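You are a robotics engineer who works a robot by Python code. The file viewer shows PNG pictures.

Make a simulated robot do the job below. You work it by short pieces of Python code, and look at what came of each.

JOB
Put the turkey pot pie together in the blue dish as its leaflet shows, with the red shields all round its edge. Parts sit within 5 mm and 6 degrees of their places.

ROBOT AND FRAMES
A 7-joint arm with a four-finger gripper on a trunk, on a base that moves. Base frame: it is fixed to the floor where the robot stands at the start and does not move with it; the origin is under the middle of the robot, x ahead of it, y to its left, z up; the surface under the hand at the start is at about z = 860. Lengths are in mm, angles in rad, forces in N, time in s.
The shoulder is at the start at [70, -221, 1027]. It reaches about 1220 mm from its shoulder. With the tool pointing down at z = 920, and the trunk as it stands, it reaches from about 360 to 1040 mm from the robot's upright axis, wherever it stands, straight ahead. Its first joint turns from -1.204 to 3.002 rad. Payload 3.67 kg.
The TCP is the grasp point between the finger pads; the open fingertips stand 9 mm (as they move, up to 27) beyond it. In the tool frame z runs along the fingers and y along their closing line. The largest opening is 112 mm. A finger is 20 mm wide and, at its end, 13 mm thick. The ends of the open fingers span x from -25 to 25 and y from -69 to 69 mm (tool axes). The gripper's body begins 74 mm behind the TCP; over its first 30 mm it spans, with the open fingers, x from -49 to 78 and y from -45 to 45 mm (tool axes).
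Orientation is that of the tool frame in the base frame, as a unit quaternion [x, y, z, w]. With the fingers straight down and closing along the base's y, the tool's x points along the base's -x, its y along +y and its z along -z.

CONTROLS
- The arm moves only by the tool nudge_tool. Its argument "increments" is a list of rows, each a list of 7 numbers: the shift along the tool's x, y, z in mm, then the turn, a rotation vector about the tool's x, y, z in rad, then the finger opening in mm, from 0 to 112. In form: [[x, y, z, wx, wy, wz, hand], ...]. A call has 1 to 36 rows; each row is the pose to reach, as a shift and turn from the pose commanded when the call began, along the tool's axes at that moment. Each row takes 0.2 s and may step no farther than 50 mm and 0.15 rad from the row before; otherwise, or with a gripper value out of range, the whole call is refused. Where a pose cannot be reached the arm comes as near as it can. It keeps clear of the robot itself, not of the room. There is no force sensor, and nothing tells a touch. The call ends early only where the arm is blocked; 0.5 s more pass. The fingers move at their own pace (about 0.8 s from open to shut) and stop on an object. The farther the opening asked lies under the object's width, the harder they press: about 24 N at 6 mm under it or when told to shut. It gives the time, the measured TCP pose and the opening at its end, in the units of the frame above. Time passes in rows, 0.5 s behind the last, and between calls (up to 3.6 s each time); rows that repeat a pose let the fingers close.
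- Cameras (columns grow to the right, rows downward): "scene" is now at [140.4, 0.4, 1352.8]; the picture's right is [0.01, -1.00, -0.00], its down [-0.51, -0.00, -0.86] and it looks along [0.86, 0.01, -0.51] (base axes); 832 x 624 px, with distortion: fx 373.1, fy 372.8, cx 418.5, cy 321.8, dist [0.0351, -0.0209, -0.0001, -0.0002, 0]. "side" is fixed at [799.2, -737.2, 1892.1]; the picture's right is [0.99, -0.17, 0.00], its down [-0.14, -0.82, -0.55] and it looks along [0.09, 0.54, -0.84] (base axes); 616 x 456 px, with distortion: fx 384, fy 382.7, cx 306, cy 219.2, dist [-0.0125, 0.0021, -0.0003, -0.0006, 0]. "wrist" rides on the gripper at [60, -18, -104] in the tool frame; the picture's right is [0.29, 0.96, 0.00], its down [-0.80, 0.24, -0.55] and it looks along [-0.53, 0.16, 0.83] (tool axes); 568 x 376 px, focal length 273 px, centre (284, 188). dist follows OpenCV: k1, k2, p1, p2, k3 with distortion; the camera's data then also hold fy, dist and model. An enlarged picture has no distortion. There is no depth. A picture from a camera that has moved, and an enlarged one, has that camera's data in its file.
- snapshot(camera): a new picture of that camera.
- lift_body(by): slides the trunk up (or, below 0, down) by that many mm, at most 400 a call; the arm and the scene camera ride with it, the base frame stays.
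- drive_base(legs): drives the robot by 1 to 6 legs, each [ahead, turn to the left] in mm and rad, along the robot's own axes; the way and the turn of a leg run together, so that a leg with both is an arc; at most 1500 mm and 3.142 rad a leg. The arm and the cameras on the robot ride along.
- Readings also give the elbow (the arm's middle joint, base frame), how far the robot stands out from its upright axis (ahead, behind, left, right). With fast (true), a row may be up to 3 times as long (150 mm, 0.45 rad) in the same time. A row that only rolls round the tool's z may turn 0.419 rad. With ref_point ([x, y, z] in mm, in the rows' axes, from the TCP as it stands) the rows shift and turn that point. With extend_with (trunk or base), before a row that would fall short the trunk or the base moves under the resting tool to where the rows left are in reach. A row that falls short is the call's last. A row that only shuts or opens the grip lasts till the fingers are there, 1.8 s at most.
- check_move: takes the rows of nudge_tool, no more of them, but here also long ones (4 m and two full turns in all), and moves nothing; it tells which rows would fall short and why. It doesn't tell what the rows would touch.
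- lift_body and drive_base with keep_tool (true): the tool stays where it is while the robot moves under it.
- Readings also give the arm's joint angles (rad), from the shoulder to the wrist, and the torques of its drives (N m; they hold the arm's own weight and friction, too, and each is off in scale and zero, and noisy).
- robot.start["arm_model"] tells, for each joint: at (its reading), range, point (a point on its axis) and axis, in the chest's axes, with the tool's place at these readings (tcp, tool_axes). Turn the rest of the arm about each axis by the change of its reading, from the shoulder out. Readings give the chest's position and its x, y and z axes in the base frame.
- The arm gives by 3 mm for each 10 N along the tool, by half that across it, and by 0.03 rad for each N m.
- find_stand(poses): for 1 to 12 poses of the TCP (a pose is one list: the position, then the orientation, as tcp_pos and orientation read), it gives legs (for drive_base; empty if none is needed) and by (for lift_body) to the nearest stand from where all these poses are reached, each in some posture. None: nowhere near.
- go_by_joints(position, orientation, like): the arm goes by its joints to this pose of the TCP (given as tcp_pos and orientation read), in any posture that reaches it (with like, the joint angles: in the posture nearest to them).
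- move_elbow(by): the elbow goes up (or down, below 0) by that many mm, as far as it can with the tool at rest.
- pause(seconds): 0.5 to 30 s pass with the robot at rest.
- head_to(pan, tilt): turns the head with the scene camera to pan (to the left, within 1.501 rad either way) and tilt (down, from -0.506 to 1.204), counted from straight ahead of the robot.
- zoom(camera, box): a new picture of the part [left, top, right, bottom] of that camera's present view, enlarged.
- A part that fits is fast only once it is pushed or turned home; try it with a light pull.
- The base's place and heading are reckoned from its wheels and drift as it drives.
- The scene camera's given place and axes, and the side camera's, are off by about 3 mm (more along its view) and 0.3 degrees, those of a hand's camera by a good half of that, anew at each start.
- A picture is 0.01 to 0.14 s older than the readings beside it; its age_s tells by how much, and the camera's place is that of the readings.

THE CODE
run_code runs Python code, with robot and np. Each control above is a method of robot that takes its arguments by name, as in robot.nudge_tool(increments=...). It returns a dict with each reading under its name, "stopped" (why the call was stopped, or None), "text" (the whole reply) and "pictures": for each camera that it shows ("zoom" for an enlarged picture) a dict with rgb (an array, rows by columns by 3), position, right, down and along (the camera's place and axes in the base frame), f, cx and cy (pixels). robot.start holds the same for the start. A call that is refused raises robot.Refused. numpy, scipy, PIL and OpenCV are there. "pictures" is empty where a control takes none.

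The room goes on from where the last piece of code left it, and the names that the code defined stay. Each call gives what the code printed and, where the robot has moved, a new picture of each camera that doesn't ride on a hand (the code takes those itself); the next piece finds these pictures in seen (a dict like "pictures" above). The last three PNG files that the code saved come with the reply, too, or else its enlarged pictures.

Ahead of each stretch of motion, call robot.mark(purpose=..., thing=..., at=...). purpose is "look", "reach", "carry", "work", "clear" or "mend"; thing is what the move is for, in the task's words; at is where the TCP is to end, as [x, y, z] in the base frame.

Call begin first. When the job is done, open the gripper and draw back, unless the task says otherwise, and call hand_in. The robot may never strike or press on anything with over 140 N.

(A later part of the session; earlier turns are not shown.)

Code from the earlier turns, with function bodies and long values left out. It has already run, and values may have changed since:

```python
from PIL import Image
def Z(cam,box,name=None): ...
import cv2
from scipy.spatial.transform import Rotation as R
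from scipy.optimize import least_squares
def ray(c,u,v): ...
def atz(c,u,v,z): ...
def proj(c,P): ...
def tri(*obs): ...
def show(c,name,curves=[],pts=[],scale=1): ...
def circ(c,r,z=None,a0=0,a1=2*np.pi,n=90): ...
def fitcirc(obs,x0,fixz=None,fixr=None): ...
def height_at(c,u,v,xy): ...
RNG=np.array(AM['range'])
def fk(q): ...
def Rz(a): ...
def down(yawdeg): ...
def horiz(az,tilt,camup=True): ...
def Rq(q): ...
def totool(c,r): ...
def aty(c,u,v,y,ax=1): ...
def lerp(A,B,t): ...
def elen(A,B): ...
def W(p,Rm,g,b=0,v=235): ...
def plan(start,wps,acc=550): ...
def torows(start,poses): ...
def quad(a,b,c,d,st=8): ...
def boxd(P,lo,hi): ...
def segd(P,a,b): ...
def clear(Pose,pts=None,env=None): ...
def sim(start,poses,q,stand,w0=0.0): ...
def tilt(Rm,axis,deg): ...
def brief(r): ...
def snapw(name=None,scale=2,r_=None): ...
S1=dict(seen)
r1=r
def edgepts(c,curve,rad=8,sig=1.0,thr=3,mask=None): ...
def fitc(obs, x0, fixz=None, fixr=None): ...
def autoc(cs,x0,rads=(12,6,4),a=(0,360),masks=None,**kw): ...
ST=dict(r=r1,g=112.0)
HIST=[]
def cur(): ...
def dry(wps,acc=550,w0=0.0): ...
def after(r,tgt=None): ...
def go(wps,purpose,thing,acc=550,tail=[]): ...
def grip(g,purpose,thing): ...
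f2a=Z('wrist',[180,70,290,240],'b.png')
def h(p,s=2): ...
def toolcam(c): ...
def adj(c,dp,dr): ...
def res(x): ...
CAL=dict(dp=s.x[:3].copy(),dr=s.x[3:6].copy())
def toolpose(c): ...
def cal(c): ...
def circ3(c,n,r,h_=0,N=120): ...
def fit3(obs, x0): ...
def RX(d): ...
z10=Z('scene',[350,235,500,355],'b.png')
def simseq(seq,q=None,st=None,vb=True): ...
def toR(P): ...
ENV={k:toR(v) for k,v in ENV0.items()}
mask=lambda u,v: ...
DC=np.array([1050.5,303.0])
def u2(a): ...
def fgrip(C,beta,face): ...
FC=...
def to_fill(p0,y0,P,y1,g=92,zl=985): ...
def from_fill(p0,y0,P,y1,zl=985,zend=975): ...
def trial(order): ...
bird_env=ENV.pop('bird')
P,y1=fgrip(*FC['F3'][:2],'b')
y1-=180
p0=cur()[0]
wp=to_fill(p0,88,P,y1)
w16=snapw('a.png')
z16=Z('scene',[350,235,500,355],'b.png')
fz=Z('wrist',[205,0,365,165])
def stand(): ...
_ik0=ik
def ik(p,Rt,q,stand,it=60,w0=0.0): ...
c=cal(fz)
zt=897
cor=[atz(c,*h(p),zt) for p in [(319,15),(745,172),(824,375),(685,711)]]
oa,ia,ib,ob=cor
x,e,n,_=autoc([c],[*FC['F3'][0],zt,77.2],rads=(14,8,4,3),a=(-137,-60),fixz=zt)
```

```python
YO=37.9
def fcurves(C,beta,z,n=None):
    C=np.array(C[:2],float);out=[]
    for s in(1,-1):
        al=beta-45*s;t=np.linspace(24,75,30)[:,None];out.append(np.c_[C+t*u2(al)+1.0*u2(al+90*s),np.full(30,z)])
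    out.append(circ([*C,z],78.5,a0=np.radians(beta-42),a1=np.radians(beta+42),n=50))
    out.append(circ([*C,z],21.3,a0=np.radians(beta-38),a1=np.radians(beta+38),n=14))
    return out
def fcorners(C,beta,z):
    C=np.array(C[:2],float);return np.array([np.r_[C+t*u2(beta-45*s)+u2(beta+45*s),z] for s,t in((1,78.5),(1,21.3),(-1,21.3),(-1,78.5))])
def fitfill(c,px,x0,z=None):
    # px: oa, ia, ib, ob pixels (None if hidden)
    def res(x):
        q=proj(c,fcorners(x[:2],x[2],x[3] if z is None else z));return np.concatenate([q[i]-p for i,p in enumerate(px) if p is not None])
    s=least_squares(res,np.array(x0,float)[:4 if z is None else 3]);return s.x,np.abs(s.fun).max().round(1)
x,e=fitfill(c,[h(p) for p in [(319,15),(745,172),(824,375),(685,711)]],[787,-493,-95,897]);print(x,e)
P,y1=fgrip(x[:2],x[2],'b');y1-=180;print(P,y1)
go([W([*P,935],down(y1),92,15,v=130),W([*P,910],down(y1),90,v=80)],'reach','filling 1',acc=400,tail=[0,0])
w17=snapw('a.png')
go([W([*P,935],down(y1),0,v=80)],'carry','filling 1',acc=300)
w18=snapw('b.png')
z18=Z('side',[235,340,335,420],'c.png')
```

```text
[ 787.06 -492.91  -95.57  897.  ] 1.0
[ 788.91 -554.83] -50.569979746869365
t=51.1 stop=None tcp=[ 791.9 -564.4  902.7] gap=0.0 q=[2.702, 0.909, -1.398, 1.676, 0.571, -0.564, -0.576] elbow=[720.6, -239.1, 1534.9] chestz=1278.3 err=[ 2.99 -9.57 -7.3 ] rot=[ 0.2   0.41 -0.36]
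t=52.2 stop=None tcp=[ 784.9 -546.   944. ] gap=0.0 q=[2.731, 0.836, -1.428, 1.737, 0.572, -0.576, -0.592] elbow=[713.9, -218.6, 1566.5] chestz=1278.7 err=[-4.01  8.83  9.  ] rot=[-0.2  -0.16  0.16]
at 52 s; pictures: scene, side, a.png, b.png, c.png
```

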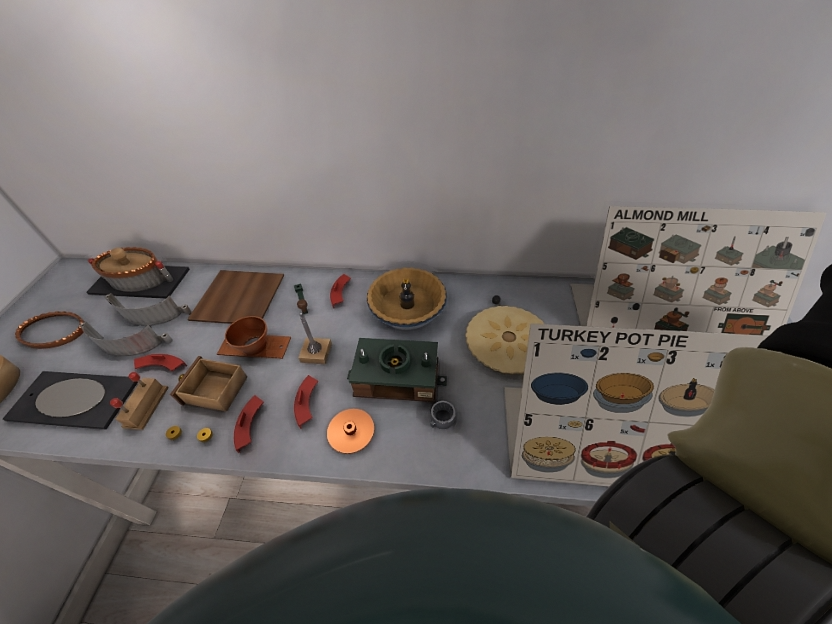

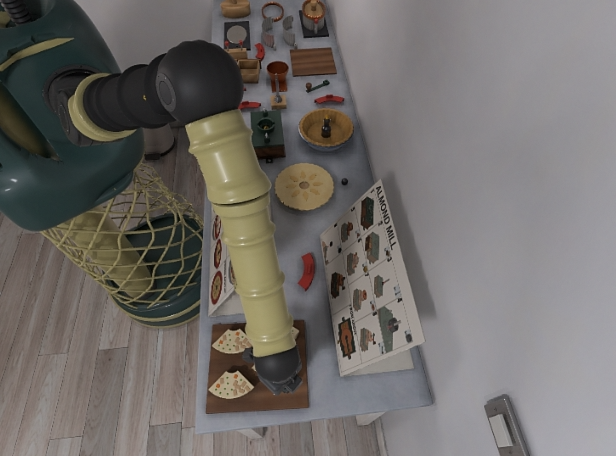

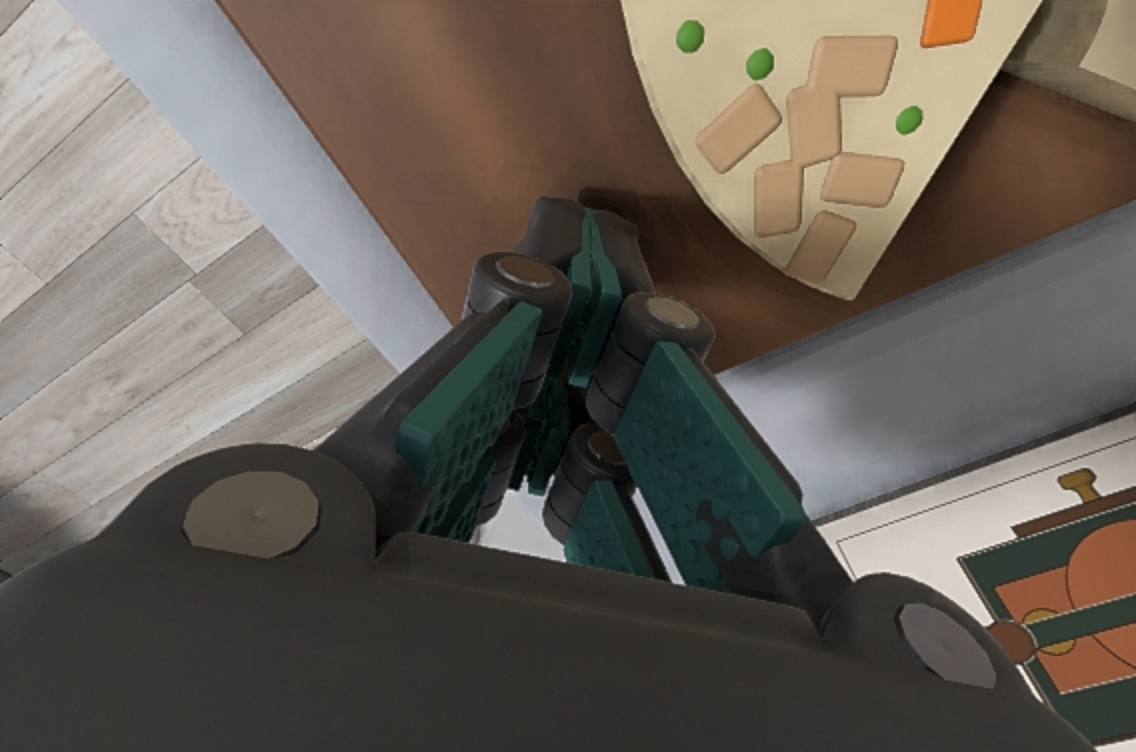

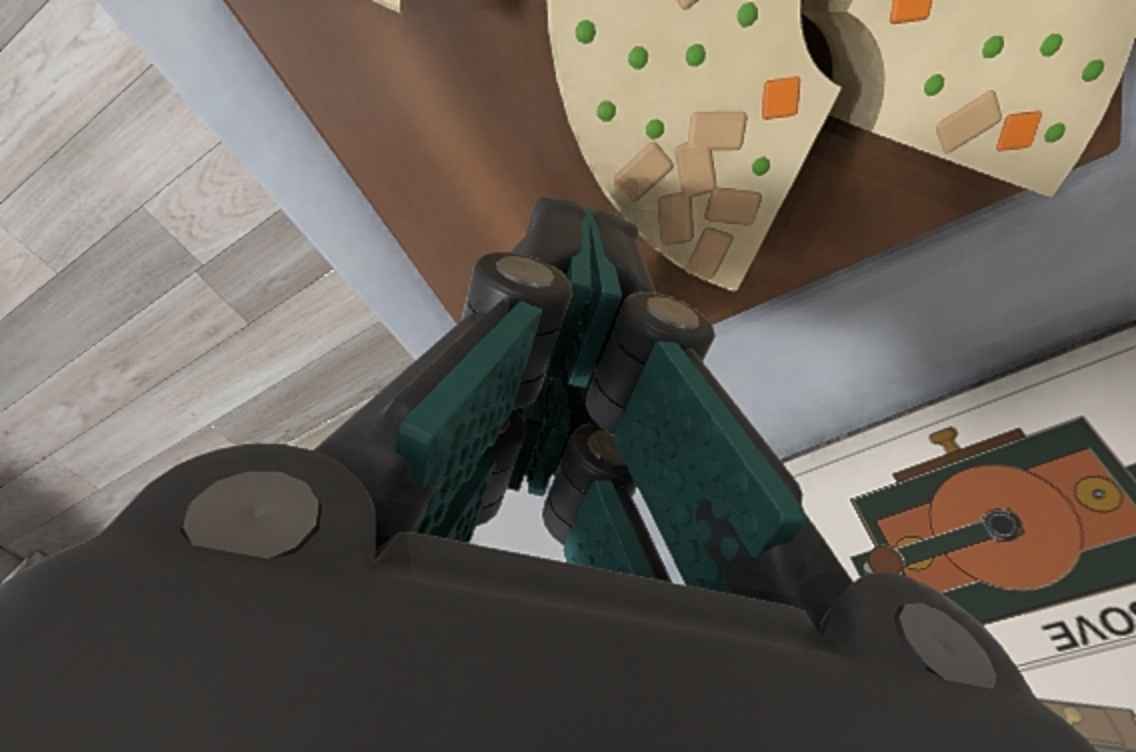

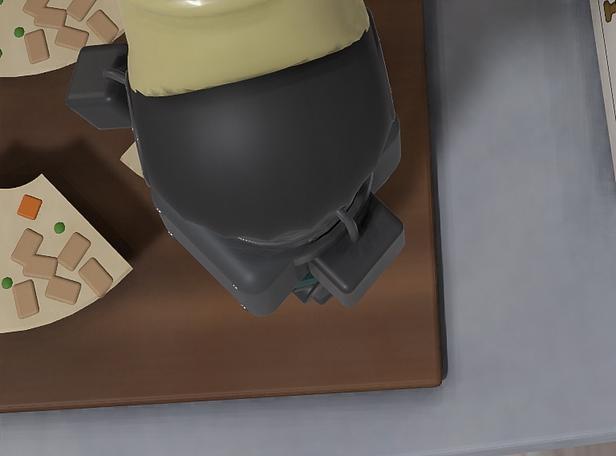

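```python
np.set_printoptions(precision=4)
for r in HIST[-3:]:print(r['tcp_pos'],r['chest position'],r['chest axes'][2],r['joint angles'],r['joint torques'])
np.set_printoptions(precision=2)
for w in(w16,w17,w18):print('cam-derived tcp',toolpose(w)[0])
w19=snapw();print('now',toolpose(w19)[0])
print('F4 ia bottom',atz(cal(w16),*h((799,56)),868),atz(cal(w17),*h((1003,72)),868),atz(cal(w18),*h((828,117)),868))
print('F4 ia top',atz(cal(w16),*h((838,66)),897),atz(cal(w17),*h((1080,65)),897),atz(cal(w18),*h((871,131)),897))
print('F4 oa',atz(cal(w16),*h((990,124)),897),atz(cal(w18),*h((1053,196)),897))
print('F3 ob',atz(cal(w17),*h((851,299)),897),atz(cal(w18),*h((736,291)),897),'ib',atz(cal(w18),*h((840,88)),897))
for r in HIST[-3:]:
    C=R.from_matrix(np.array(r['chest axes']).T).as_matrix();P,Rm,_,_=fk(np.array(r['joint angles']));print('fk',C@P+r['chest position'],r['tcp_pos'])
```

```text
[794.1, -552.2, 980.3] [258.0, 211.9, 1276.9] [0.0137, -0.0252, 0.9996] [2.731, 0.796, -1.45, 1.712, 0.552, -0.642, -0.565] [11.33, -35.02, -4.94, -11.38, 0.03, -0.08, 0.04]
[791.9, -564.4, 902.7] [261.9, 205.4, 1278.3] [0.0167, -0.0312, 0.9994] [2.702, 0.909, -1.398, 1.676, 0.571, -0.564, -0.576] [9.21, -34.97, -4.45, -12.49, -0.04, -0.49, 0.13]
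[784.9, -546.0, 944.0] [258.2, 211.5, 1278.7] [0.0143, -0.0267, 0.9995] [2.731, 0.836, -1.428, 1.737, 0.572, -0.576, -0.592] [10.94, -35.9, -4.83, -9.43, 0.08, 0.06, -0.01]
cam-derived tcp [ 795.75 -554.38  980.74]
cam-derived tcp [ 793.3  -564.62  902.2 ]
cam-derived tcp [ 786.17 -545.57  943.35]
now [ 786.17 -545.57  943.35]
F4 ia bottom [ 798.2  -459.67  868.  ] [ 805.28 -453.67  868.  ] [ 799.51 -459.04  868.  ]
F4 ia top [ 799.97 -458.56  897.  ] [ 798.87 -457.82  897.  ] [ 798.38 -459.01  897.  ]
F4 oa [ 841.65 -423.75  897.  ] [ 841.38 -422.85  897.  ]
F3 ob [ 820.8  -505.35  897.  ] [ 820.76 -505.6   897.  ] ib [ 784.52 -462.47  897.  ]
fk [ 795.21 -554.59  981.6 ] [794.1, -552.2, 980.3]
fk [ 792.7  -562.72  903.7 ] [791.9, -564.4, 902.7]
fk [ 785.91 -544.4   946.17] [784.9, -546.0, 944.0]
at 52 s; pictures: none, as the robot has not moved
```

```python
zb=Z('side',[0,120,240,340],'a.png')
A=S1['side']['rgb'][0:350,0:260];Bn=seen['side']['rgb'][0:350,0:260]
Image.fromarray(np.concatenate([A,Bn],1)).resize((1300,875),Image.BICUBIC).save('b.png')
g1=cv2.cvtColor(S1['side']['rgb'],cv2.COLOR_RGB2GRAY);g2=cv2.cvtColor(seen['side']['rgb'],cv2.COLOR_RGB2GRAY)
Image.fromarray(np.stack([g1,g2,g2],-1)[0:350,0:260]).resize((780,1050),Image.BICUBIC).save('c.png')
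```

```text
at 52 s; pictures: a.png, b.png, c.png
```

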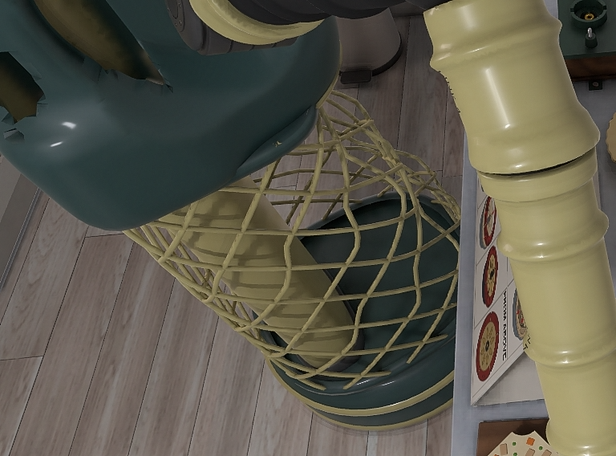

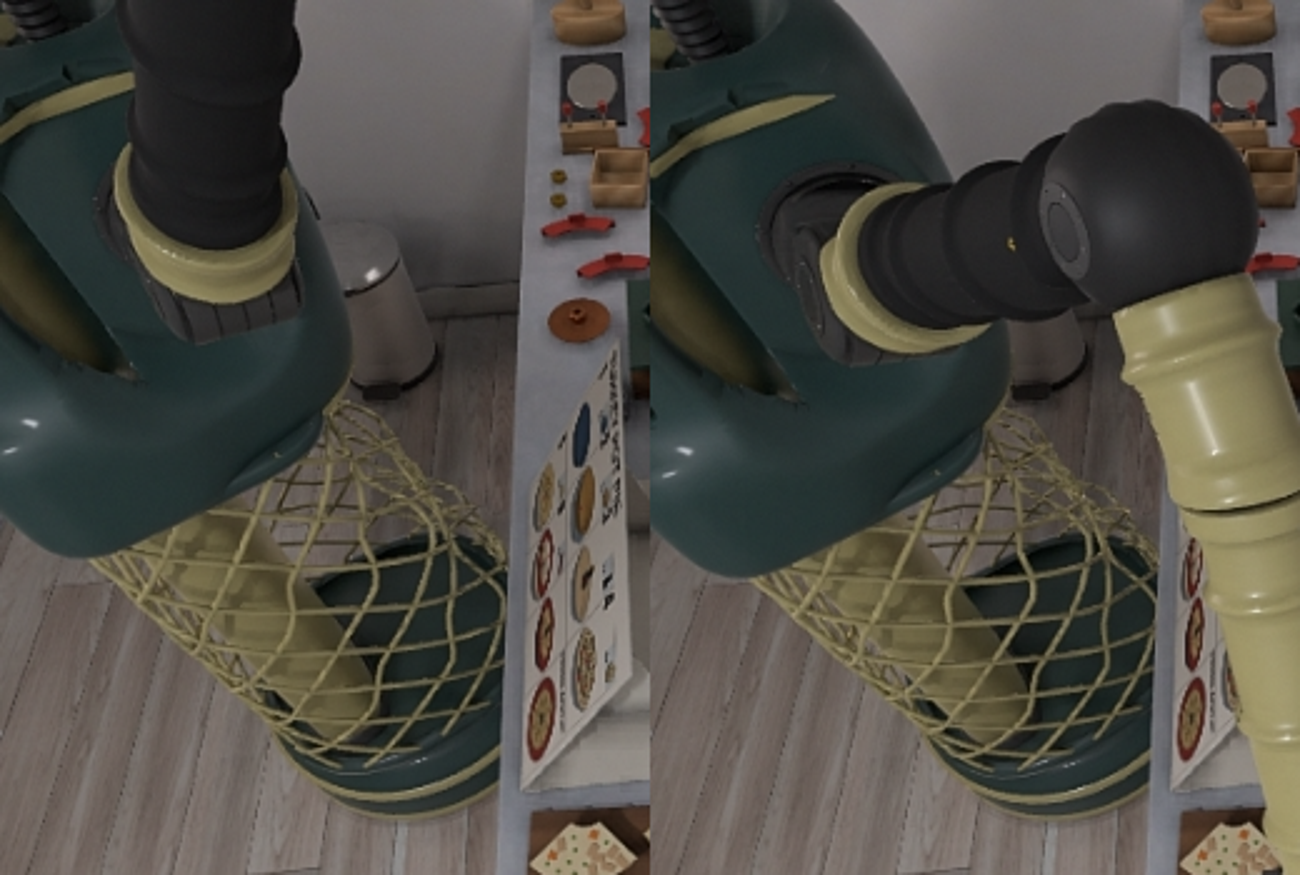

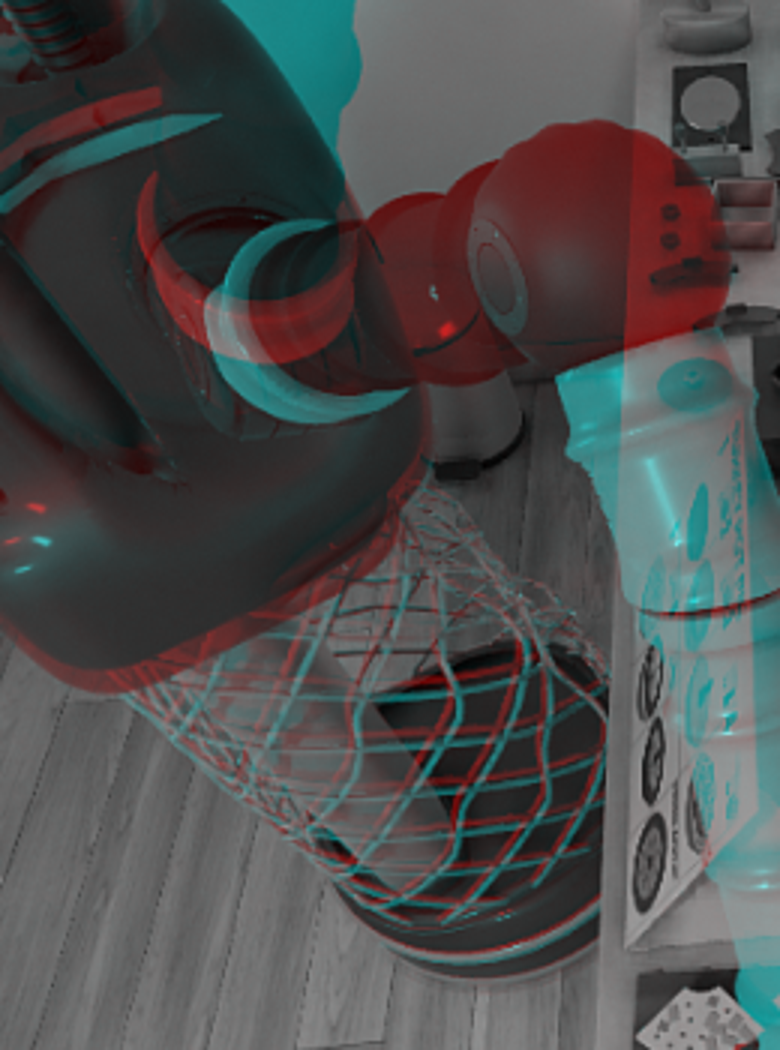

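```python
RS=[robot.start,r1]+HIST
def feats(q):
    P,Rm,pts,axs=fk(np.array(q));return [pts[3]-pts[1],pts[5]-pts[3],P-pts[5]],axs
A_=[];b_=[]
for r in RS:
    f,axs=feats(r['joint angles'])
    for j in(0,1,2,3):
        A_.append([np.dot(np.cross(v,[0,0,1]),axs[j])/1000*(0 if (j==3 and i==0) else 1) for i,v in enumerate(f)]);b_.append(r['joint torques'][j])
mm=np.linalg.lstsq(np.array(A_),np.array(b_),rcond=None)[0];print(mm,np.std(np.array(A_)@mm-b_))
def mom(q):
    f,_=feats(q);m=sum(k*v for k,v in zip(mm,f))/1000;return round(m[0],1),round(-m[1],1)
for r in RS:print(r['tcp_pos'],mom(r['joint angles']),'lean',r['chest axes'][1][2])
def stand_at(x,y,hd,z=1274):return (np.array([x,y,z],float),Rz(hd))
for S_ in[(240,244,0.487),(240,244,0.1),(240,244,-0.1),(240,244,-0.3),(240,100,-0.1),(240,0,0.3)]:
    sd_=stand_at(*S_);print(S_)
    for n,p,Rt in[('F3',[790,-520,910],down(40)),('F2',[652,-540,910],down(40)),('dish',[1090,352,935],down(40)),('E',[900,-245,900],down(40)),('lid',[915,-30,915],horiz(80,12,False)),('A',[712,605,900],down(0)),('C',[1095,482,900],down(0)),('D',[860,850,900],down(90))]:
        q,e,pts=ik(p,Rt,[2.4,.7,-.3,1.8,0,-.6,0],sd_,it=100);print('   ',n,round(e),mom(q),q,pts[3].round())
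```

```text
[95.22 39.8  -4.37] 4.242547587686487
[586.9, -246.1, 1146.4] (np.float64(26.8), np.float64(16.0)) lean 0.0004
[874.5, 301.4, 1396.5] (np.float64(26.7), np.float64(15.9)) lean 0.0004
[1079.5, 629.2, 1009.4] (np.float64(58.2), np.float64(3.5)) lean 0.0001
[1075.6, 664.3, 925.5] (np.float64(60.3), np.float64(-0.0)) lean 0.0002
[1077.1, 663.0, 1005.9] (np.float64(59.4), np.float64(0.6)) lean 0.0001
[1075.1, 637.3, 927.1] (np.float64(57.4), np.float64(8.9)) lean 0.0005
[1077.0, 649.2, 909.6] (np.float64(58.2), np.float64(7.6)) lean 0.0003
[1078.2, 646.6, 947.3] (np.float64(57.8), np.float64(7.8)) lean 0.0005
[1050.6, 214.4, 970.9] (np.float64(33.3), np.float64(38.3)) lean 0.0008
[1051.2, 215.5, 941.6] (np.float64(35.8), np.float64(36.0)) lean 0.0006
[1050.3, 173.6, 992.3] (np.float64(31.8), np.float64(38.8)) lean 0.0012
[851.1, -84.9, 997.1] (np.float64(17.8), np.float64(33.5)) lean 0.0008
[847.7, -83.0, 896.8] (np.float64(25.8), np.float64(32.6)) lean 0.0006
[1048.8, 300.1, 930.4] (np.float64(49.1), np.float64(14.1)) lean 0.0004
[1049.6, 302.5, 908.2] (np.float64(49.9), np.float64(14.1)) lean 0.0002
[1048.4, 304.0, 905.1] (np.float64(49.9), np.float64(14.1)) lean 0.0004
[794.1, -552.2, 980.3] (np.float64(9.6), np.float64(50.2)) lean 0.0287
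[791.9, -564.4, 902.7] (np.float64(8.8), np.float64(52.3)) lean 0.0354
[784.9, -546.0, 944.0] (np.float64(9.1), np.float64(50.4)) lean 0.0303
(240, 244, 0.487)
    F3 0 (np.float64(5.2), np.float64(53.2)) [ 2.97  0.97 -1.41  1.66  0.09 -0.5  -1.77] [ 661. -291. 1535.]
    F2 0 (np.float64(-0.4), np.float64(51.1)) [ 2.96  0.95 -1.66  1.79  0.57 -0.48 -2.35] [ 653. -290. 1543.]
    dish 0 (np.float64(53.5), np.float64(8.3)) [ 2.18  0.18  0.03  1.61 -0.23 -0.58 -0.15] [ 837.  206. 1539.]
    E 0 (np.float64(19.1), np.float64(43.3)) [ 2.77  0.85 -0.86  1.98 -0.59 -0.32 -0.76] [ 721. -213. 1567.]
    lid 0 (np.float64(12.4), np.float64(49.0)) [ 2.96  1.28 -0.9   1.87  0.72 -1.04 -1.2 ] [ 681. -346. 1388.]
    A 0 (np.float64(41.2), np.float64(-24.6)) [ 2.31 -0.4   0.38  1.94 -0.1  -0.3   1.13] [ 633.  446. 1569.]
    C 0 (np.float64(58.2), np.float64(-3.4)) [ 2.05 -0.08 -0.04  1.4   0.11 -0.65  0.45] [ 808.  339. 1481.]
    D 0 (np.float64(55.8), np.float64(-30.4)) [ 1.9  -0.39  0.42  1.03 -0.35 -0.89 -0.35] [ 711.  485. 1398.]
(240, 244, 0.1)
    F3 0 (np.float64(24.1), np.float64(48.1)) [ 2.69  0.97 -0.61  1.66 -0.68 -0.6  -1.06] [ 522. -393. 1510.]
    F2 0 (np.float64(14.2), np.float64(48.4)) [ 2.97  0.95 -0.98  1.83 -0.7  -0.49 -1.19] [ 443. -402. 1543.]
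    dish 0 (np.float64(57.2), np.float64(-15.1)) [ 2.06 -0.17  0.27  1.33 -0.24 -0.75 -0.14] [ 786.  175. 1485.]
    E 0 (np.float64(39.4), np.float64(29.8)) [ 2.36  0.6  -0.25  1.88 -0.59 -0.4  -0.65] [ 684. -234. 1552.]
    lid 0 (np.float64(31.3), np.float64(40.6)) [ 1.8   1.22  0.61  1.78  0.38 -0.83 -0.84] [ 578. -428. 1289.]
    A 0 (np.float64(40.3), np.float64(-33.8)) [ 2.11 -0.4   0.81  1.73 -0.95 -0.64  1.7 ] [ 722.  299. 1493.]
    C 0 (np.float64(57.4), np.float64(-26.4)) [ 1.94 -0.4   0.16  1.06 -0.02 -0.85  0.54] [ 766.  284. 1412.]
    D 2494 (np.float64(31.8), np.float64(-15.6)) [ 2.89 -0.34 -0.24  1.06  1.09 -0.01 -0.24] [ 471.  210. 1743.]
(240, 244, -0.1)
    F3 0 (np.float64(36.2), np.float64(41.1)) [ 2.4   0.84 -0.23  1.6  -0.68 -0.64 -1.02] [ 503. -401. 1499.]
    F2 0 (np.float64(26.1), np.float64(43.9)) [ 2.66  0.9  -0.55  1.8  -0.76 -0.53 -1.08] [ 415. -418. 1532.]
    dish 0 (np.float64(55.5), np.float64(-27.1)) [ 2.01 -0.35  0.37  1.16 -0.25 -0.85 -0.16] [ 757.  164. 1448.]
    E 0 (np.float64(47.1), np.float64(20.0)) [ 2.24  0.43 -0.02  1.79 -0.57 -0.46 -0.64] [ 657. -239. 1537.]
    lid 0 (np.float64(41.9), np.float64(31.8)) [ 1.65  0.97  0.79  1.7   0.37 -0.84 -0.78] [ 562. -426. 1275.]
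    A 0 (np.float64(39.6), np.float64(-37.9)) [ 1.84 -0.4   1.08  1.63 -1.31 -0.98  1.78] [ 762.  204. 1382.]
    C 0 (np.float64(56.0), np.float64(-34.0)) [ 1.76 -0.4   0.65  0.83 -0.66 -1.05  0.79] [ 775.  193. 1335.]
    D 1398 (np.float64(5.5), np.float64(-33.2)) [-0.22 -0.4   2.57  1.03 -2.86 -2.01 -0.21] [239. 244. 808.]
(240, 244, -0.3)
    F3 0 (np.float64(46.8), np.float64(31.4)) [ 2.19  0.66  0.03  1.51 -0.65 -0.69 -1.02] [ 487. -397. 1485.]
    F2 0 (np.float64(37.3), np.float64(36.6)) [ 2.4   0.77 -0.2   1.74 -0.75 -0.57 -1.04] [ 395. -421. 1521.]
    dish 0 (np.float64(53.7), np.float64(-35.4)) [ 1.84 -0.4   0.74  0.96 -0.72 -1.05  0.01] [ 747.   92. 1373.]
    E 0 (np.float64(52.6), np.float64(9.1)) [ 2.15  0.26  0.16  1.68 -0.55 -0.54 -0.64] [ 627. -240. 1518.]
    lid 0 (np.float64(50.1), np.float64(20.9)) [ 1.59  0.72  0.9   1.59  0.33 -0.87 -0.71] [ 539. -415. 1258.]
    A 392 (np.float64(32.7), np.float64(-29.8)) [ 2.29 -0.4   0.85  2.12 -2.48 -0.13  3.  ] [ 662.  122. 1563.]
    C 515 (np.float64(55.6), np.float64(-33.0)) [ 1.96 -0.4   0.57  0.87 -0.55 -0.9   0.99] [ 735.   91. 1423.]
    D 1884 (np.float64(28.5), np.float64(-13.6)) [ 2.87 -0.    0.68  1.81 -0.08  0.27  0.3 ] [ 408.  -13. 1767.]
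(240, 100, -0.1)
    F3 0 (np.float64(38.4), np.float64(31.2)) [ 2.39  0.64 -0.23  1.87 -0.68 -0.45 -0.8 ] [ 560. -474. 1552.]
    F2 0 (np.float64(29.6), np.float64(33.8)) [ 2.56  0.68 -0.5   2.08 -0.77 -0.29 -0.85] [ 496. -491. 1584.]
    dish 0 (np.float64(55.6), np.float64(-34.6)) [ 1.8  -0.4   0.69  0.85 -0.67 -1.09  0.11] [ 771.   50. 1354.]
    E 0 (np.float64(48.2), np.float64(8.1)) [ 2.23  0.21  0.06  1.9  -0.5  -0.37 -0.46] [ 699. -275. 1558.]
    lid 0 (np.float64(43.6), np.float64(24.1)) [ 1.5   0.87  1.02  1.8   0.36 -0.57 -0.77] [ 606. -537. 1228.]
    A 788 (np.float64(49.0), np.float64(-33.7)) [ 2.06 -0.4   0.65  1.32  2.86  0.85  3.  ] [ 736.   53. 1470.]
    C 461 (np.float64(57.8), np.float64(-32.7)) [ 1.17 -0.4   2.35  0.39 -2.6  -1.67  0.99] [ 750.   55. 1117.]
    D 963 (np.float64(8.9), np.float64(-39.5)) [-0.04 -0.4   2.05  1.34 -2.86 -2.01  0.01] [310. 105. 808.]
(240, 0, 0.3)
    F3 0 (np.float64(22.1), np.float64(37.9)) [ 2.69  0.74 -0.77  2.13 -0.66 -0.23 -0.75] [ 656. -490. 1593.]
    F2 0 (np.float64(14.0), np.float64(37.4)) [ 2.81  0.74 -1.06  2.32 -0.75 -0.04 -0.85] [ 612. -509. 1610.]
    dish 0 (np.float64(60.2), np.float64(-20.3)) [ 1.94 -0.27  0.23  1.03 -0.15 -0.91  0.02] [ 785.   91. 1422.]
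    E 0 (np.float64(39.9), np.float64(19.0)) [ 2.35  0.37 -0.23  2.12 -0.45 -0.18 -0.38] [ 782. -267. 1588.]
    lid 0 (np.float64(28.3), np.float64(35.7)) [ 1.39  1.26  1.09  2.01  0.61 -0.4  -1.07] [ 690. -600. 1225.]
    A 0 (np.float64(48.0), np.float64(-39.1)) [ 1.71 -0.4   1.05  1.15 -1.18 -1.11  1.73] [ 747.  169. 1322.]
    C 0 (np.float64(61.7), np.float64(-28.9)) [ 1.56 -0.4   0.32  0.32 -0.34 -1.26  0.8 ] [ 762.  154. 1234.]
    D 559 (np.float64(55.7), np.float64(-36.7)) [ 1.37 -0.4   1.36  0.51 -1.45 -1.61  0.08] [ 736.  169. 1174.]
at 52 s; pictures: none, as the robot has not moved
```

```python
for r in HIST[:10]:
    P,Rm,pts,axs=fk(np.array(r['joint angles']));C=R.from_matrix(np.array(r['chest axes']).T).as_matrix();com=P+C.T@np.array([0,88,-25.])
    print(r['finger_gap'],r['joint torques'][4:6],[round(float(np.dot(np.cross(com-pts[j],[0,0,9.81]),axs[j])/1000),2) for j in(4,5)],[round(float(np.dot(np.cross(P-pts[j],[0,0,9.81]),axs[j])/1000),2) for j in(4,5)])
_sim0=sim
def sim(start,poses,q,stand,w0=0.0):
    worst=(1e9,);Q=[];emax=0
    for i,P in enumerate(poses):
        q,e,pts=ik(P[0],P[1],q,stand,it=14,w0=w0);Q.append(q);emax=max(emax,e)
        c=clear(P,pts)
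        if c[0]<worst[0]:worst=c+(i,)
    Q=np.array(Q)
    return q,dict(n=len(poses),err=round(float(emax),1),clear=worst,margin=np.minimum(Q-RNG[:,0],RNG[:,1]-Q).min(0).round(2),dq=float(np.abs(np.diff(Q,axis=0)).max().round(2)) if len(Q)>1 else 0,elbow=pts[3].round(0),mom=float(max(mom(x)[1] for x in Q)),momend=float(mom(q)[1]))
def simseq(seq,q=None,st=None,sd_=None):
    q=np.array(ST['r']['joint angles']) if q is None else q;st=st or cur();out=[]
    for n,w in seq:
        ps=plan(st,w);q,info=sim(st,ps,q,sd_ or stand(),0.0);st=ps[-1];out.append(info)
        print(n,q,'n',info['n'],'err',info['err'],info['clear'],'mar',info['margin'].min(),int(info['margin'].argmin())+1,'dq',info['dq'],info['elbow'],'mom',info['mom'],info['momend'])
    return q,st,out
ENV.pop('bird',None)
S0_=stand_at(240,244,0.487)
qa,sta,_=simseq([('tuck',[W([860,-470,1060],down(-20),40,120),W([900,-250,1190],down(20),70,100),W([900,-20,1200],down(60),90)])],sd_=S0_)
for S_ in[(280,40,0.1),(280,0,0.2)]:
    sd_=stand_at(*S_);P,Rm,_,_=fk(qa);st=(sd_[1]@P+sd_[0],sd_[1]@Rm,90);print(S_,st[0]);q=qa;yaw=60+np.degrees(S_[2]-.487)
    for i,(k,face,flip,bt,dy) in enumerate([('F3','b',-180,43,90),('F4','a',180,133,0),('F2','a',0,-47,0),('F1','a',0,-137,0)]):
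        C,b=FC[k][:2]
        if k=='F3':C=(771.7,-445)
        P,y1=fgrip(C,b,face);y1+=flip;P2,_=fgrip(DC+2.5*u2(bt),bt,face);y2=y1+((bt-b-dy+180)%360-180+dy);print(k,P,y1,P2,y2)
        w=to_fill(st[0],yaw,P,y1) if i else [W([*P,1100],down(y1),90,80),W([*P,975],down(y1),90)]
        q,st,_=simseq([(' to',w),(' dn',[W([*P,913],down(y1),90)]),(' back',from_fill(P,y1,P2,y2)),(' put',[W([*P2,937],down(y2),74)])],q,st,sd_);yaw=y2
```

```text
49.9 [0.23, 0.41] [0.59, 1.34] [0.28, 0.64]
16.3 [0.19, 0.33] [0.53, 1.34] [0.25, 0.64]
12.1 [0.42, 0.63] [0.59, 1.33] [0.28, 0.62]
32.4 [0.4, 0.61] [0.56, 1.56] [0.34, 0.95]
13.5 [0.37, 0.74] [0.57, 1.52] [0.34, 0.92]
13.1 [0.46, 0.99] [0.59, 1.56] [0.35, 0.94]
13.1 [0.66, 0.57] [0.99, 1.13] [0.59, 0.66]
13.1 [0.49, 0.51] [0.79, 1.17] [0.43, 0.64]
44.6 [0.52, 0.37] [0.94, 1.18] [0.51, 0.64]
59.2 [0.03, -0.08] [0.29, 0.51] [0.0, 0.01]
tuck [ 2.92  0.14 -0.69  2.19  0.06 -0.69 -1.3 ] n 16 err 0.1 (69, 'leaf', 'cam', 4) mar 0.05 1 dq 0.08 [ 575.   63. 1767.] mom 52.6 18.1
(280, 40, 0.1) [ 791.55 -453.57 1200.  ]
F3 [ 773.62 -506.92] -50.5 [1091.92  352.35] 88.0
 to [ 2.47  0.31 -0.73  2.18  0.76 -0.35 -0.5 ] n 15 err 0.1 (67, 'leaf', 'fing', 0) mar 0.06 1 dq 0.09 [ 714. -324. 1638.] mom 25.0 25.0
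 dn [ 2.4   0.43 -0.65  2.15  0.79 -0.23 -0.54] n 4 err 0.0 (82, 'leaf', 'cam', 0) mar 0.34 4 dq 0.05 [ 728. -377. 1596.] mom 28.0 28.0
 back [ 2.03 -0.4   0.37  1.08 -0.2  -0.93 -0.8 ] n 26 err 0.0 (35, 'wall', 'wrist', 25) mar 0.0 2 dq 0.14 [ 787.   85. 1456.] mom 27.5 -29.9
 put [ 1.98 -0.4   0.37  1.06 -0.24 -0.9  -0.78] n 4 err 0.0 (30, 'wall', 'knu', 3) mar 0.0 2 dq 0.02 [ 796.   86. 1430.] mom -29.9 -29.9
F4 [ 797.23 -411.71] 39 [1012.63  355.12] 88
 to [ 2.6   0.42 -0.48  2.26 -0.35 -0.22 -0.86] n 23 err 0.0 (24, 'wall', 'knu', 1) mar 0.0 2 dq 0.15 [ 663. -374. 1657.] mom 25.6 23.8
 dn [ 2.45  0.46 -0.44  2.23 -0.35 -0.11 -0.86] n 4 err 0.0 (16, 'leaf', 'wrist', 3) mar 0.26 4 dq 0.05 [ 712. -384. 1608.] mom 24.7 24.7
 back [ 2.15 -0.4   0.45  1.32 -0.24 -0.8  -0.69] n 24 err 0.1 (18, 'leaf', 'wrist', 0) mar 0.0 2 dq 0.11 [ 761.   85. 1506.] mom 26.4 -30.4
 put [ 2.09 -0.4   0.45  1.31 -0.3  -0.77 -0.66] n 4 err 0.0 (61, 'mill', 'knu', 3) mar 0.0 2 dq 0.02 [ 775.   86. 1479.] mom -30.4 -30.4
F2 [ 653.35 -541.19] 38.60000000000002 [1088.37  250.88] 88.00000000000003
 to [ 2.85  0.61 -0.91  2.31 -0.6  -0.2  -1.02] n 26 err 0.0 (30, 'alm', 'fing', 12) mar 0.01 2 dq 0.12 [ 541. -479. 1661.] mom 33.5 33.5
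 dn [ 2.69  0.68 -0.85  2.28 -0.61 -0.07 -1.  ] n 4 err 0.0 (130, 'leaf', 'knu', 2) mar 0.14 1 dq 0.06 [ 598. -500. 1611.] mom 35.0 35.0
 back [ 2.1  -0.23  0.43  1.32 -0.36 -0.82 -0.78] n 25 err 0.0 (35, 'wall', 'wrist', 24) mar 0.12 1 dq 0.13 [ 808.    3. 1499.] mom 34.8 -21.2
 put [ 2.05 -0.24  0.41  1.3  -0.37 -0.78 -0.77] n 4 err 0.0 (30, 'wall', 'knu', 3) mar 0.16 2 dq 0.02 [ 817.    9. 1474.] mom -21.2 -21.5
F1 [ 662.25 -436.16] 38.5 [998.38 265.13] -2.0
 to [ 2.71  0.47 -0.73  2.47 -0.57 -0.05 -0.84] n 24 err 0.0 (24, 'wall', 'knu', 1) mar 0.04 4 dq 0.13 [ 610. -407. 1674.] mom 28.1 25.8
 dn [ 2.52  0.52 -0.67  2.44 -0.56  0.09 -0.83] n 4 err 0.0 (26, 'leaf', 'knu', 3) mar 0.05 4 dq 0.07 [ 679. -419. 1615.] mom 26.9 26.9
 back [ 2.27 -0.4   0.32  1.54 -0.01 -0.66  0.65] n 24 err 0.0 (28, 'leaf', 'body', 0) mar 0.0 2 dq 0.18 [ 734.   78. 1553.] mom 27.6 -26.7
 put [ 2.21 -0.4   0.32  1.53 -0.05 -0.62  0.68] n 4 err 0.0 (81, 'mill', 'fing', 2) mar 0.0 2 dq 0.02 [ 751.   80. 1527.] mom -26.7 -26.7
(280, 0, 0.2) [ 838.27 -440.03 1200.  ]
F3 [ 773.62 -506.92] -50.5 [1091.92  352.35] 88.0
 to [ 2.53  0.37 -0.79  2.26  0.78 -0.29 -0.52] n 16 err 0.1 (68, 'leaf', 'fing', 4) mar 0.06 1 dq 0.1 [ 721. -353. 1650.] mom 26.7 26.7
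 dn [ 2.48  0.51 -0.71  2.23  0.8  -0.15 -0.56] n 4 err 0.0 (82, 'leaf', 'cam', 0) mar 0.26 4 dq 0.05 [ 735. -415. 1605.] mom 30.2 30.2
 back [ 2.04 -0.4   0.25  1.08 -0.06 -0.92 -0.83] n 26 err 0.0 (35, 'wall', 'wrist', 25) mar 0.0 2 dq 0.15 [ 782.   92. 1457.] mom 29.6 -27.8
 put [ 1.98 -0.4   0.24  1.06 -0.09 -0.89 -0.82] n 4 err 0.0 (30, 'wall', 'knu', 3) mar 0.0 2 dq 0.02 [ 791.   94. 1431.] mom -27.8 -27.8
F4 [ 797.23 -411.71] 39 [1012.63  355.12] 88
 to [ 2.62  0.41 -0.56  2.33 -0.18 -0.16 -0.98] n 23 err 0.0 (24, 'wall', 'knu', 1) mar 0.0 2 dq 0.15 [ 693. -372. 1665.] mom 25.6 23.9
 dn [ 2.47  0.47 -0.51  2.3  -0.18 -0.05 -0.98] n 4 err 0.0 (16, 'leaf', 'wrist', 3) mar 0.18 4 dq 0.05 [ 743. -388. 1612.] mom 25.3 25.3
 back [ 2.15 -0.4   0.36  1.31 -0.13 -0.8  -0.72] n 24 err 0.1 (18, 'leaf', 'wrist', 0) mar 0.0 2 dq 0.12 [ 756.   90. 1506.] mom 26.3 -28.8
 put [ 2.09 -0.4   0.35  1.29 -0.17 -0.76 -0.7 ] n 4 err 0.0 (61, 'mill', 'knu', 3) mar 0.0 2 dq 0.02 [ 769.   93. 1480.] mom -28.8 -28.8
F2 [ 653.35 -541.19] 38.60000000000002 [1088.37  250.88] 88.00000000000003
 to [ 2.88  0.59 -1.02  2.4  -0.49 -0.12 -1.11] n 26 err 0.0 (30, 'alm', 'fing', 12) mar 0.01 2 dq 0.12 [ 579. -487. 1669.] mom 32.8 32.8
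 dn [ 2.72  0.69 -0.96  2.36 -0.49  0.01 -1.1 ] n 4 err 0.0 (130, 'leaf', 'knu', 2) mar 0.11 1 dq 0.06 [ 635. -514. 1615.] mom 34.8 34.8
 back [ 2.12 -0.23  0.33  1.32 -0.23 -0.8  -0.81] n 25 err 0.0 (35, 'wall', 'wrist', 24) mar 0.09 1 dq 0.13 [ 807.   13. 1506.] mom 34.5 -19.3
 put [ 2.06 -0.24  0.31  1.31 -0.24 -0.76 -0.81] n 4 err 0.0 (30, 'wall', 'knu', 3) mar 0.16 2 dq 0.02 [ 816.   20. 1481.] mom -19.4 -19.6
F1 [ 662.25 -436.16] 38.5 [998.38 265.13] -2.0
 to [ 2.73  0.49 -0.81  2.51 -0.33 -0.01 -1.06] n 24 err 18.6 (24, 'wall', 'knu', 1) mar 0.0 4 dq 0.13 [ 644. -423. 1674.] mom 27.9 26.5
 dn [ 2.56  0.57 -0.74  2.51 -0.24  0.16 -1.13] n 4 err 15.8 (26, 'leaf', 'knu', 3) mar 0.0 4 dq 0.07 [ 703. -447. 1614.] mom 27.9 27.9
 back [ 2.27 -0.4   0.24  1.54  0.09 -0.67  0.63] n 24 err 10.6 (28, 'leaf', 'body', 0) mar 0.0 2 dq 0.21 [ 730.   81. 1552.] mom 27.6 -25.2
 put [ 2.2  -0.4   0.24  1.52  0.06 -0.62  0.65] n 4 err 0.0 (81, 'mill', 'fing', 2) mar 0.0 2 dq 0.02 [ 746.   85. 1527.] mom -25.2 -25.2
at 52 s; pictures: none, as the robot has not moved
```

```python
wp=[W([860,-470,1060],down(-20),40,120,v=200),W([900,-250,1185],down(0),70,100,v=200),W([900,-40,1185],down(16),80)]
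simseq([('tuck',wp)],sd_=S0_)
go(wp,'mend','stand for the fillings',acc=400)
print(ST['r']['chest axes'],ST['r']['robot x, y, heading'])
```

```text
tuck [ 2.79  0.05 -0.81  2.19  0.35 -0.7  -0.85] n 17 err 0.0 (63, 'leaf', 'cam', 5) mar 0.18 1 dq 0.07 [ 610.  130. 1751.] mom 52.7 16.4
t=57.5 stop=None tcp=[ 900.3  -44.3 1180. ] gap=79.2 q=[2.791, 0.066, -0.806, 2.189, 0.335, -0.686, -0.85] elbow=[610.2, 120.7, 1750.0] chestz=1273.0 err=[ 0.3 -4.3 -5. ] rot=[ 0.15 -0.21  0.33]
[[0.8841, 0.4673, 0.0], [-0.4673, 0.8841, 0.0006], [0.0003, -0.0006, 1.0]] [238.2, 243.7, 0.487]
at 58 s; pictures: scene, side
```

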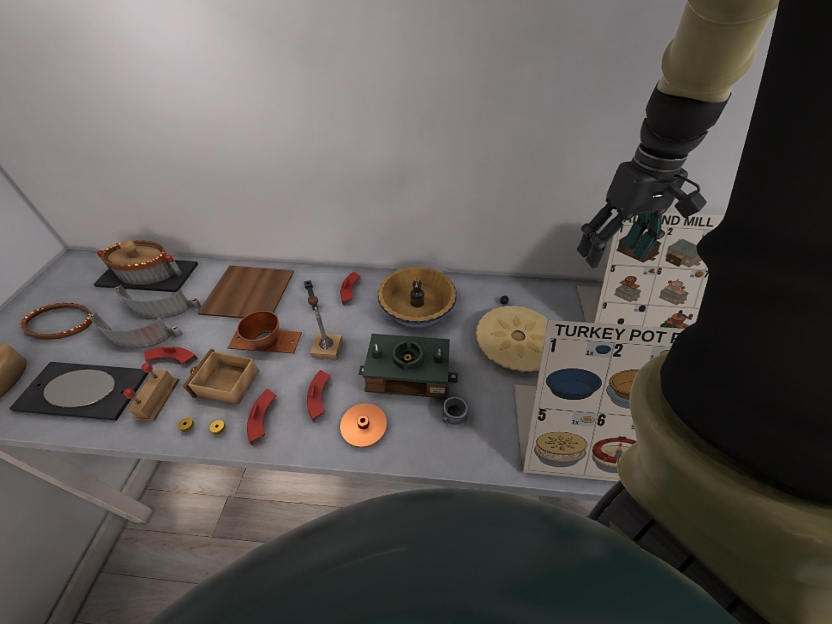

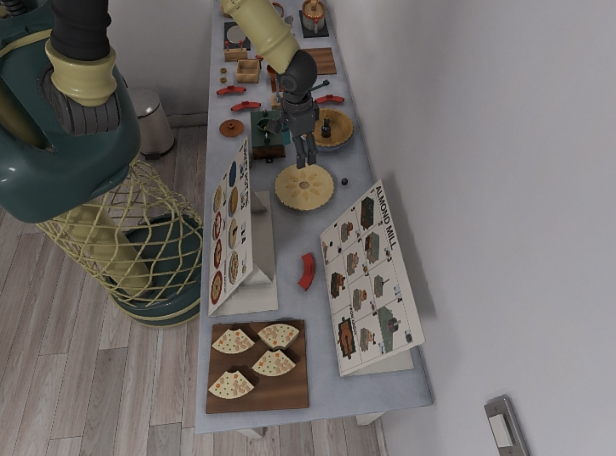

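```python
def legsim(x,y,hd,legs):
    for d,t in legs:
        L=d*(np.sinc(t/2/np.pi));x+=L*np.cos(hd+t/2);y+=L*np.sin(hd+t/2);hd+=t
    return x,y,hd
legs=[[-280,0.3],[0,-1.02],[257,0.335]];print(legsim(238.2,243.7,0.487,legs))
robot.mark(purpose='mend',thing='stand for the fillings',at=[775,-455,1180])
r=robot.drive_base(legs=legs);after(r);print(r['robot x, y, heading'],r['chest axes'])
w20=snapw('a.png');S2=dict(seen)
```

```text
(np.float64(269.20709914051065), np.float64(61.04069356794335), 0.10199999999999992)
t=64.1 stop=None tcp=[ 756.2 -467.9 1180.4] gap=79.2 q=[2.791, 0.065, -0.806, 2.19, 0.332, -0.681, -0.846] elbow=[557.8, -200.9, 1752.0] chestz=1273.4
[261.8, 61.6, 0.074] [[0.9969, 0.0785, 0.0004], [-0.0785, 0.9969, 0.0004], [-0.0003, -0.0004, 1.0]]
at 64 s; pictures: scene, side, a.png
```

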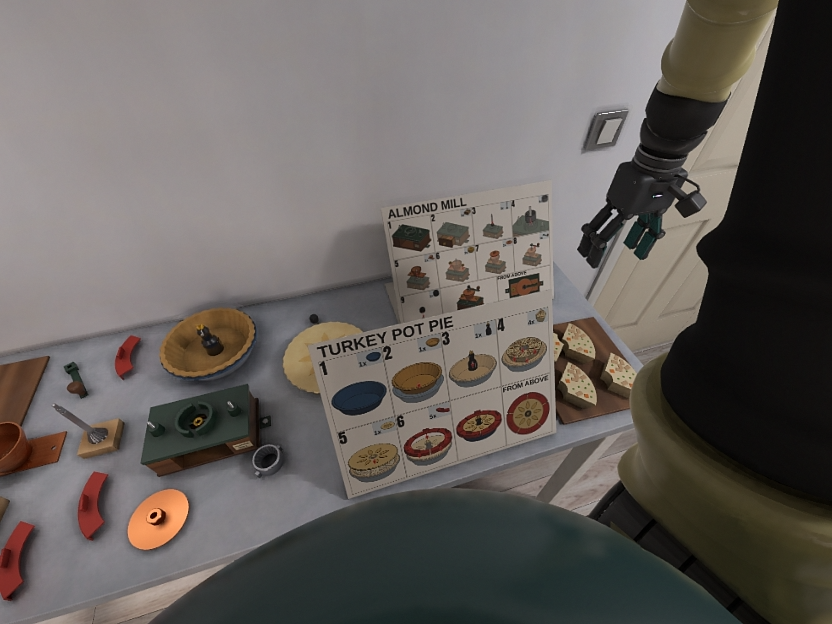

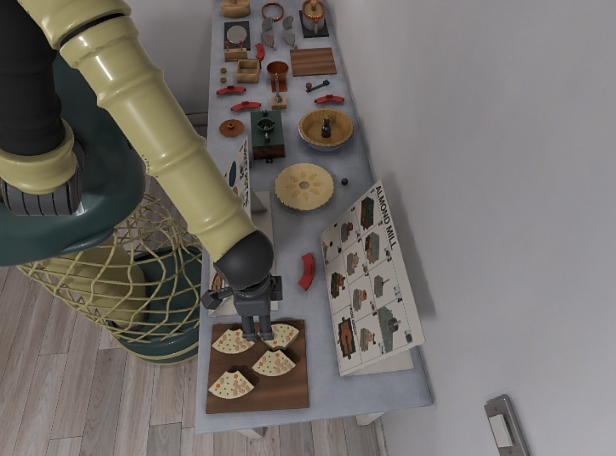

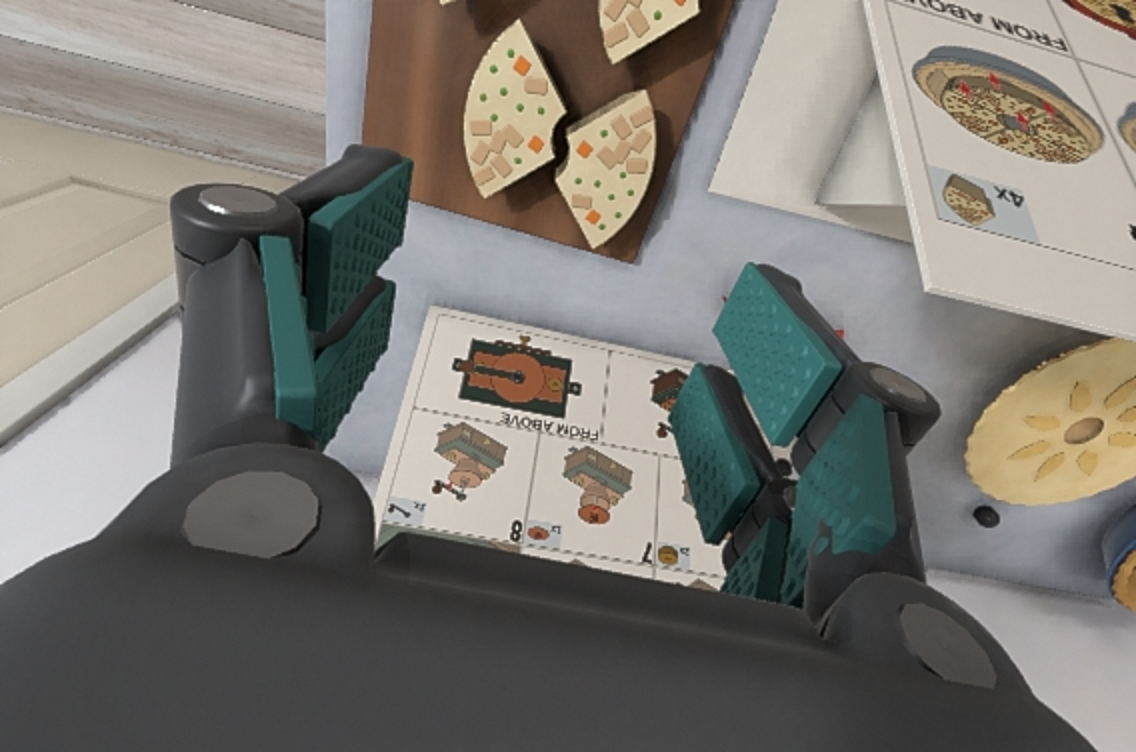

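```python
fz=Z('wrist',[200,0,370,140]);show(fz,'a.png',scale=2)
dz=Z('scene',[140,290,280,395],'b.png')
c=cal(w20)
print('F3',fitfill(c,[h(p) for p in [(522,20),(567,112),(553,156),(484,199)]],[770,-445,-95,897],z=897))
print('F4',fitfill(c,[h(p) for p in [(593,249),(558,182),(570,141),(648,90)]],[783,-473,85,897],z=897))
print('F1 ob',atz(c,*h((613,64)),897),'lid hole',atz(c,*h((1084,431)),893.5),'alm BR',atz(c,*h((431,307)),865),'plate',atz(c,*h((709,190)),863),'leaf TR',atz(c,*h((925,290)),1124))
print('leaf TR tri',tri((c,*h((925,290))),(S2['scene'],551,291)),'leaf TL',atz(S2['scene'],308,345,1124),'old',atz(S1['scene'],549,321,1124))
print('beak',atz(S2['scene'],201,328,957))
```

```text
F3 (array([ 766.36, -457.63,  -96.56]), np.float64(0.8))
F4 (array([ 777.99, -484.87,   83.97]), np.float64(1.3))
F1 ob [ 718.44 -448.28  897.  ] lid hole [927.35  38.24 893.5 ] alm BR [ 924.36 -559.28  865.  ] plate [ 788.5  -356.43  863.  ] leaf TR [ 748.51 -353.04 1124.  ]
leaf TR tri (array([933.69, -71.24, 885.61]), [118.2, 118.2]) leaf TL [ 704.72  450.35 1124.  ] old [ 767.12   76.29 1124.  ]
beak [869.95 756.33 957.  ]
at 64 s; pictures: a.png, b.png
```

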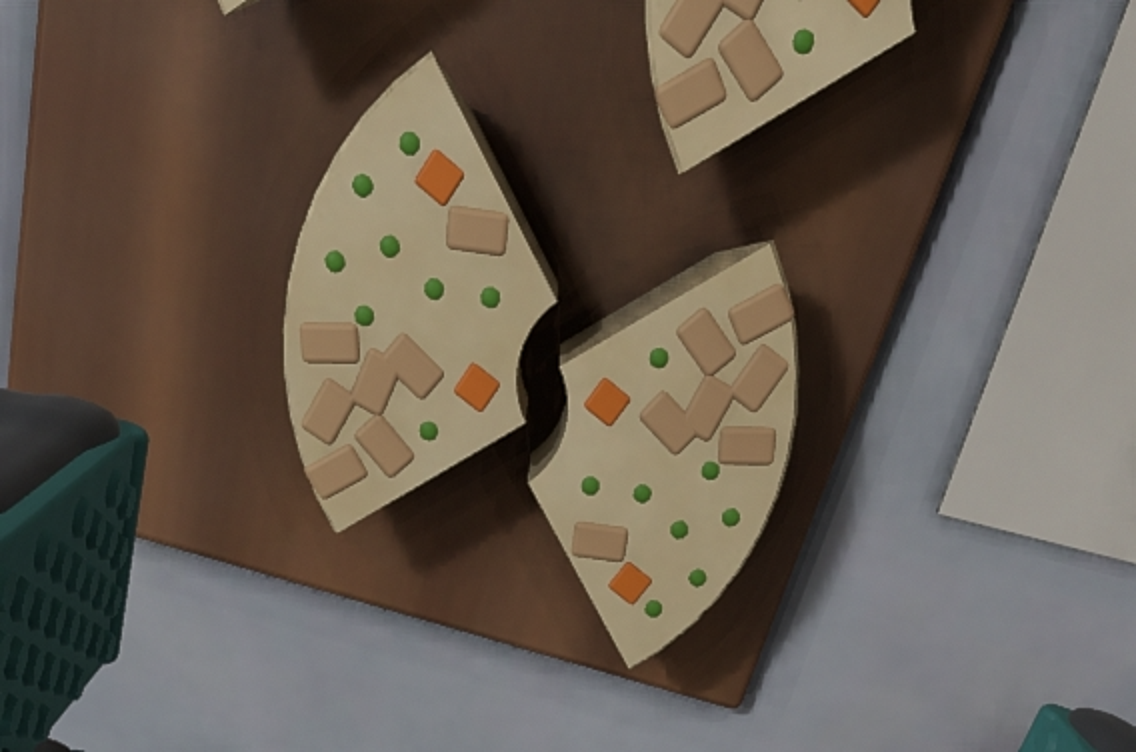

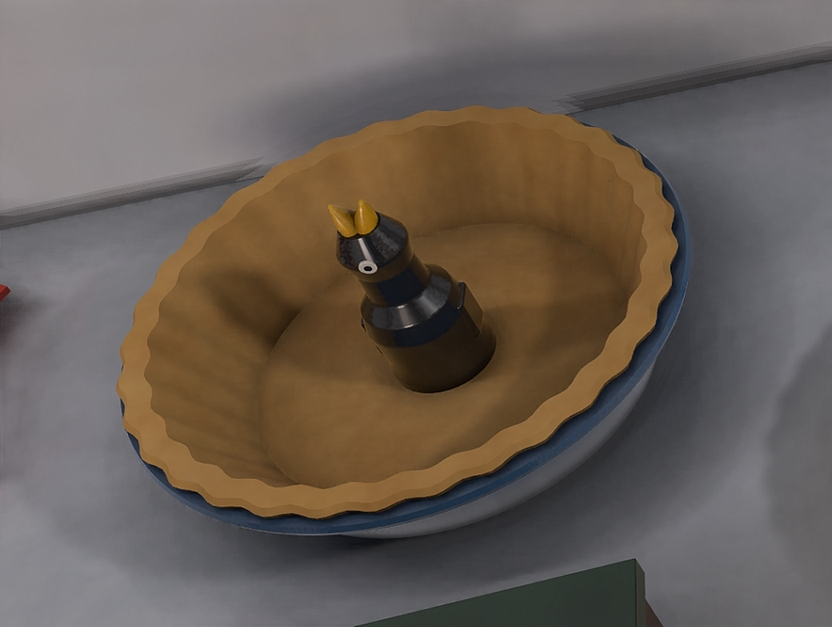

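```python
S2=dict(seen)
man=[(147,380),(165,300),(230,225),(320,165),(440,128),(560,130),(630,180),(645,250),(610,340),(530,420),(420,475),(310,488),(200,462)]
x,_,_=fitc([(dz,man)],[1045,290,911.5,87.3],fixz=911.5,fixr=87.3);x,e,n,_=autoc([dz],x,rads=(6,5,4),fixr=87.3,fixz=911.5);print('dish scene',x,e)
print('leaf TR',tri((cal(w20),*h((925,290))),(S2['scene'],551,291)),'TL',atz(S2['scene'],308,345,1124))
cc=adj(toolcam(f2a),CAL['dp'],CAL['dr'])
for n_,p,xx in[('pad tip',(596,80),24.5),('tip back',(462,48),23),('back1',(452,80),23),('back2',(415,120),22),('back3',(378,152),21),('disc',(318,175),25.5),('knuckle out',(190,175),24)]:
    print(n_,aty(cc,*h(p),xx,0))
```

```text
dish scene [1055.55  282.47  911.5    87.3 ] 0.47
leaf TR (array([ 746.58, -352.  , 1120.18]), [3.2, 3.2]) TL [ 773.87   63.1  1124.  ]
pad tip [ 24.5  -25.47  25.96]
tip back [ 23.   -39.65  27.9 ]
back1 [ 23.   -38.02  16.43]
back2 [ 22.   -38.58   5.3 ]
back3 [ 21.   -39.64  -2.15]
disc [ 25.5  -38.89 -21.3 ]
knuckle out [ 24.   -46.41 -23.81]
at 64 s; pictures: none, as the robot has not moved
```

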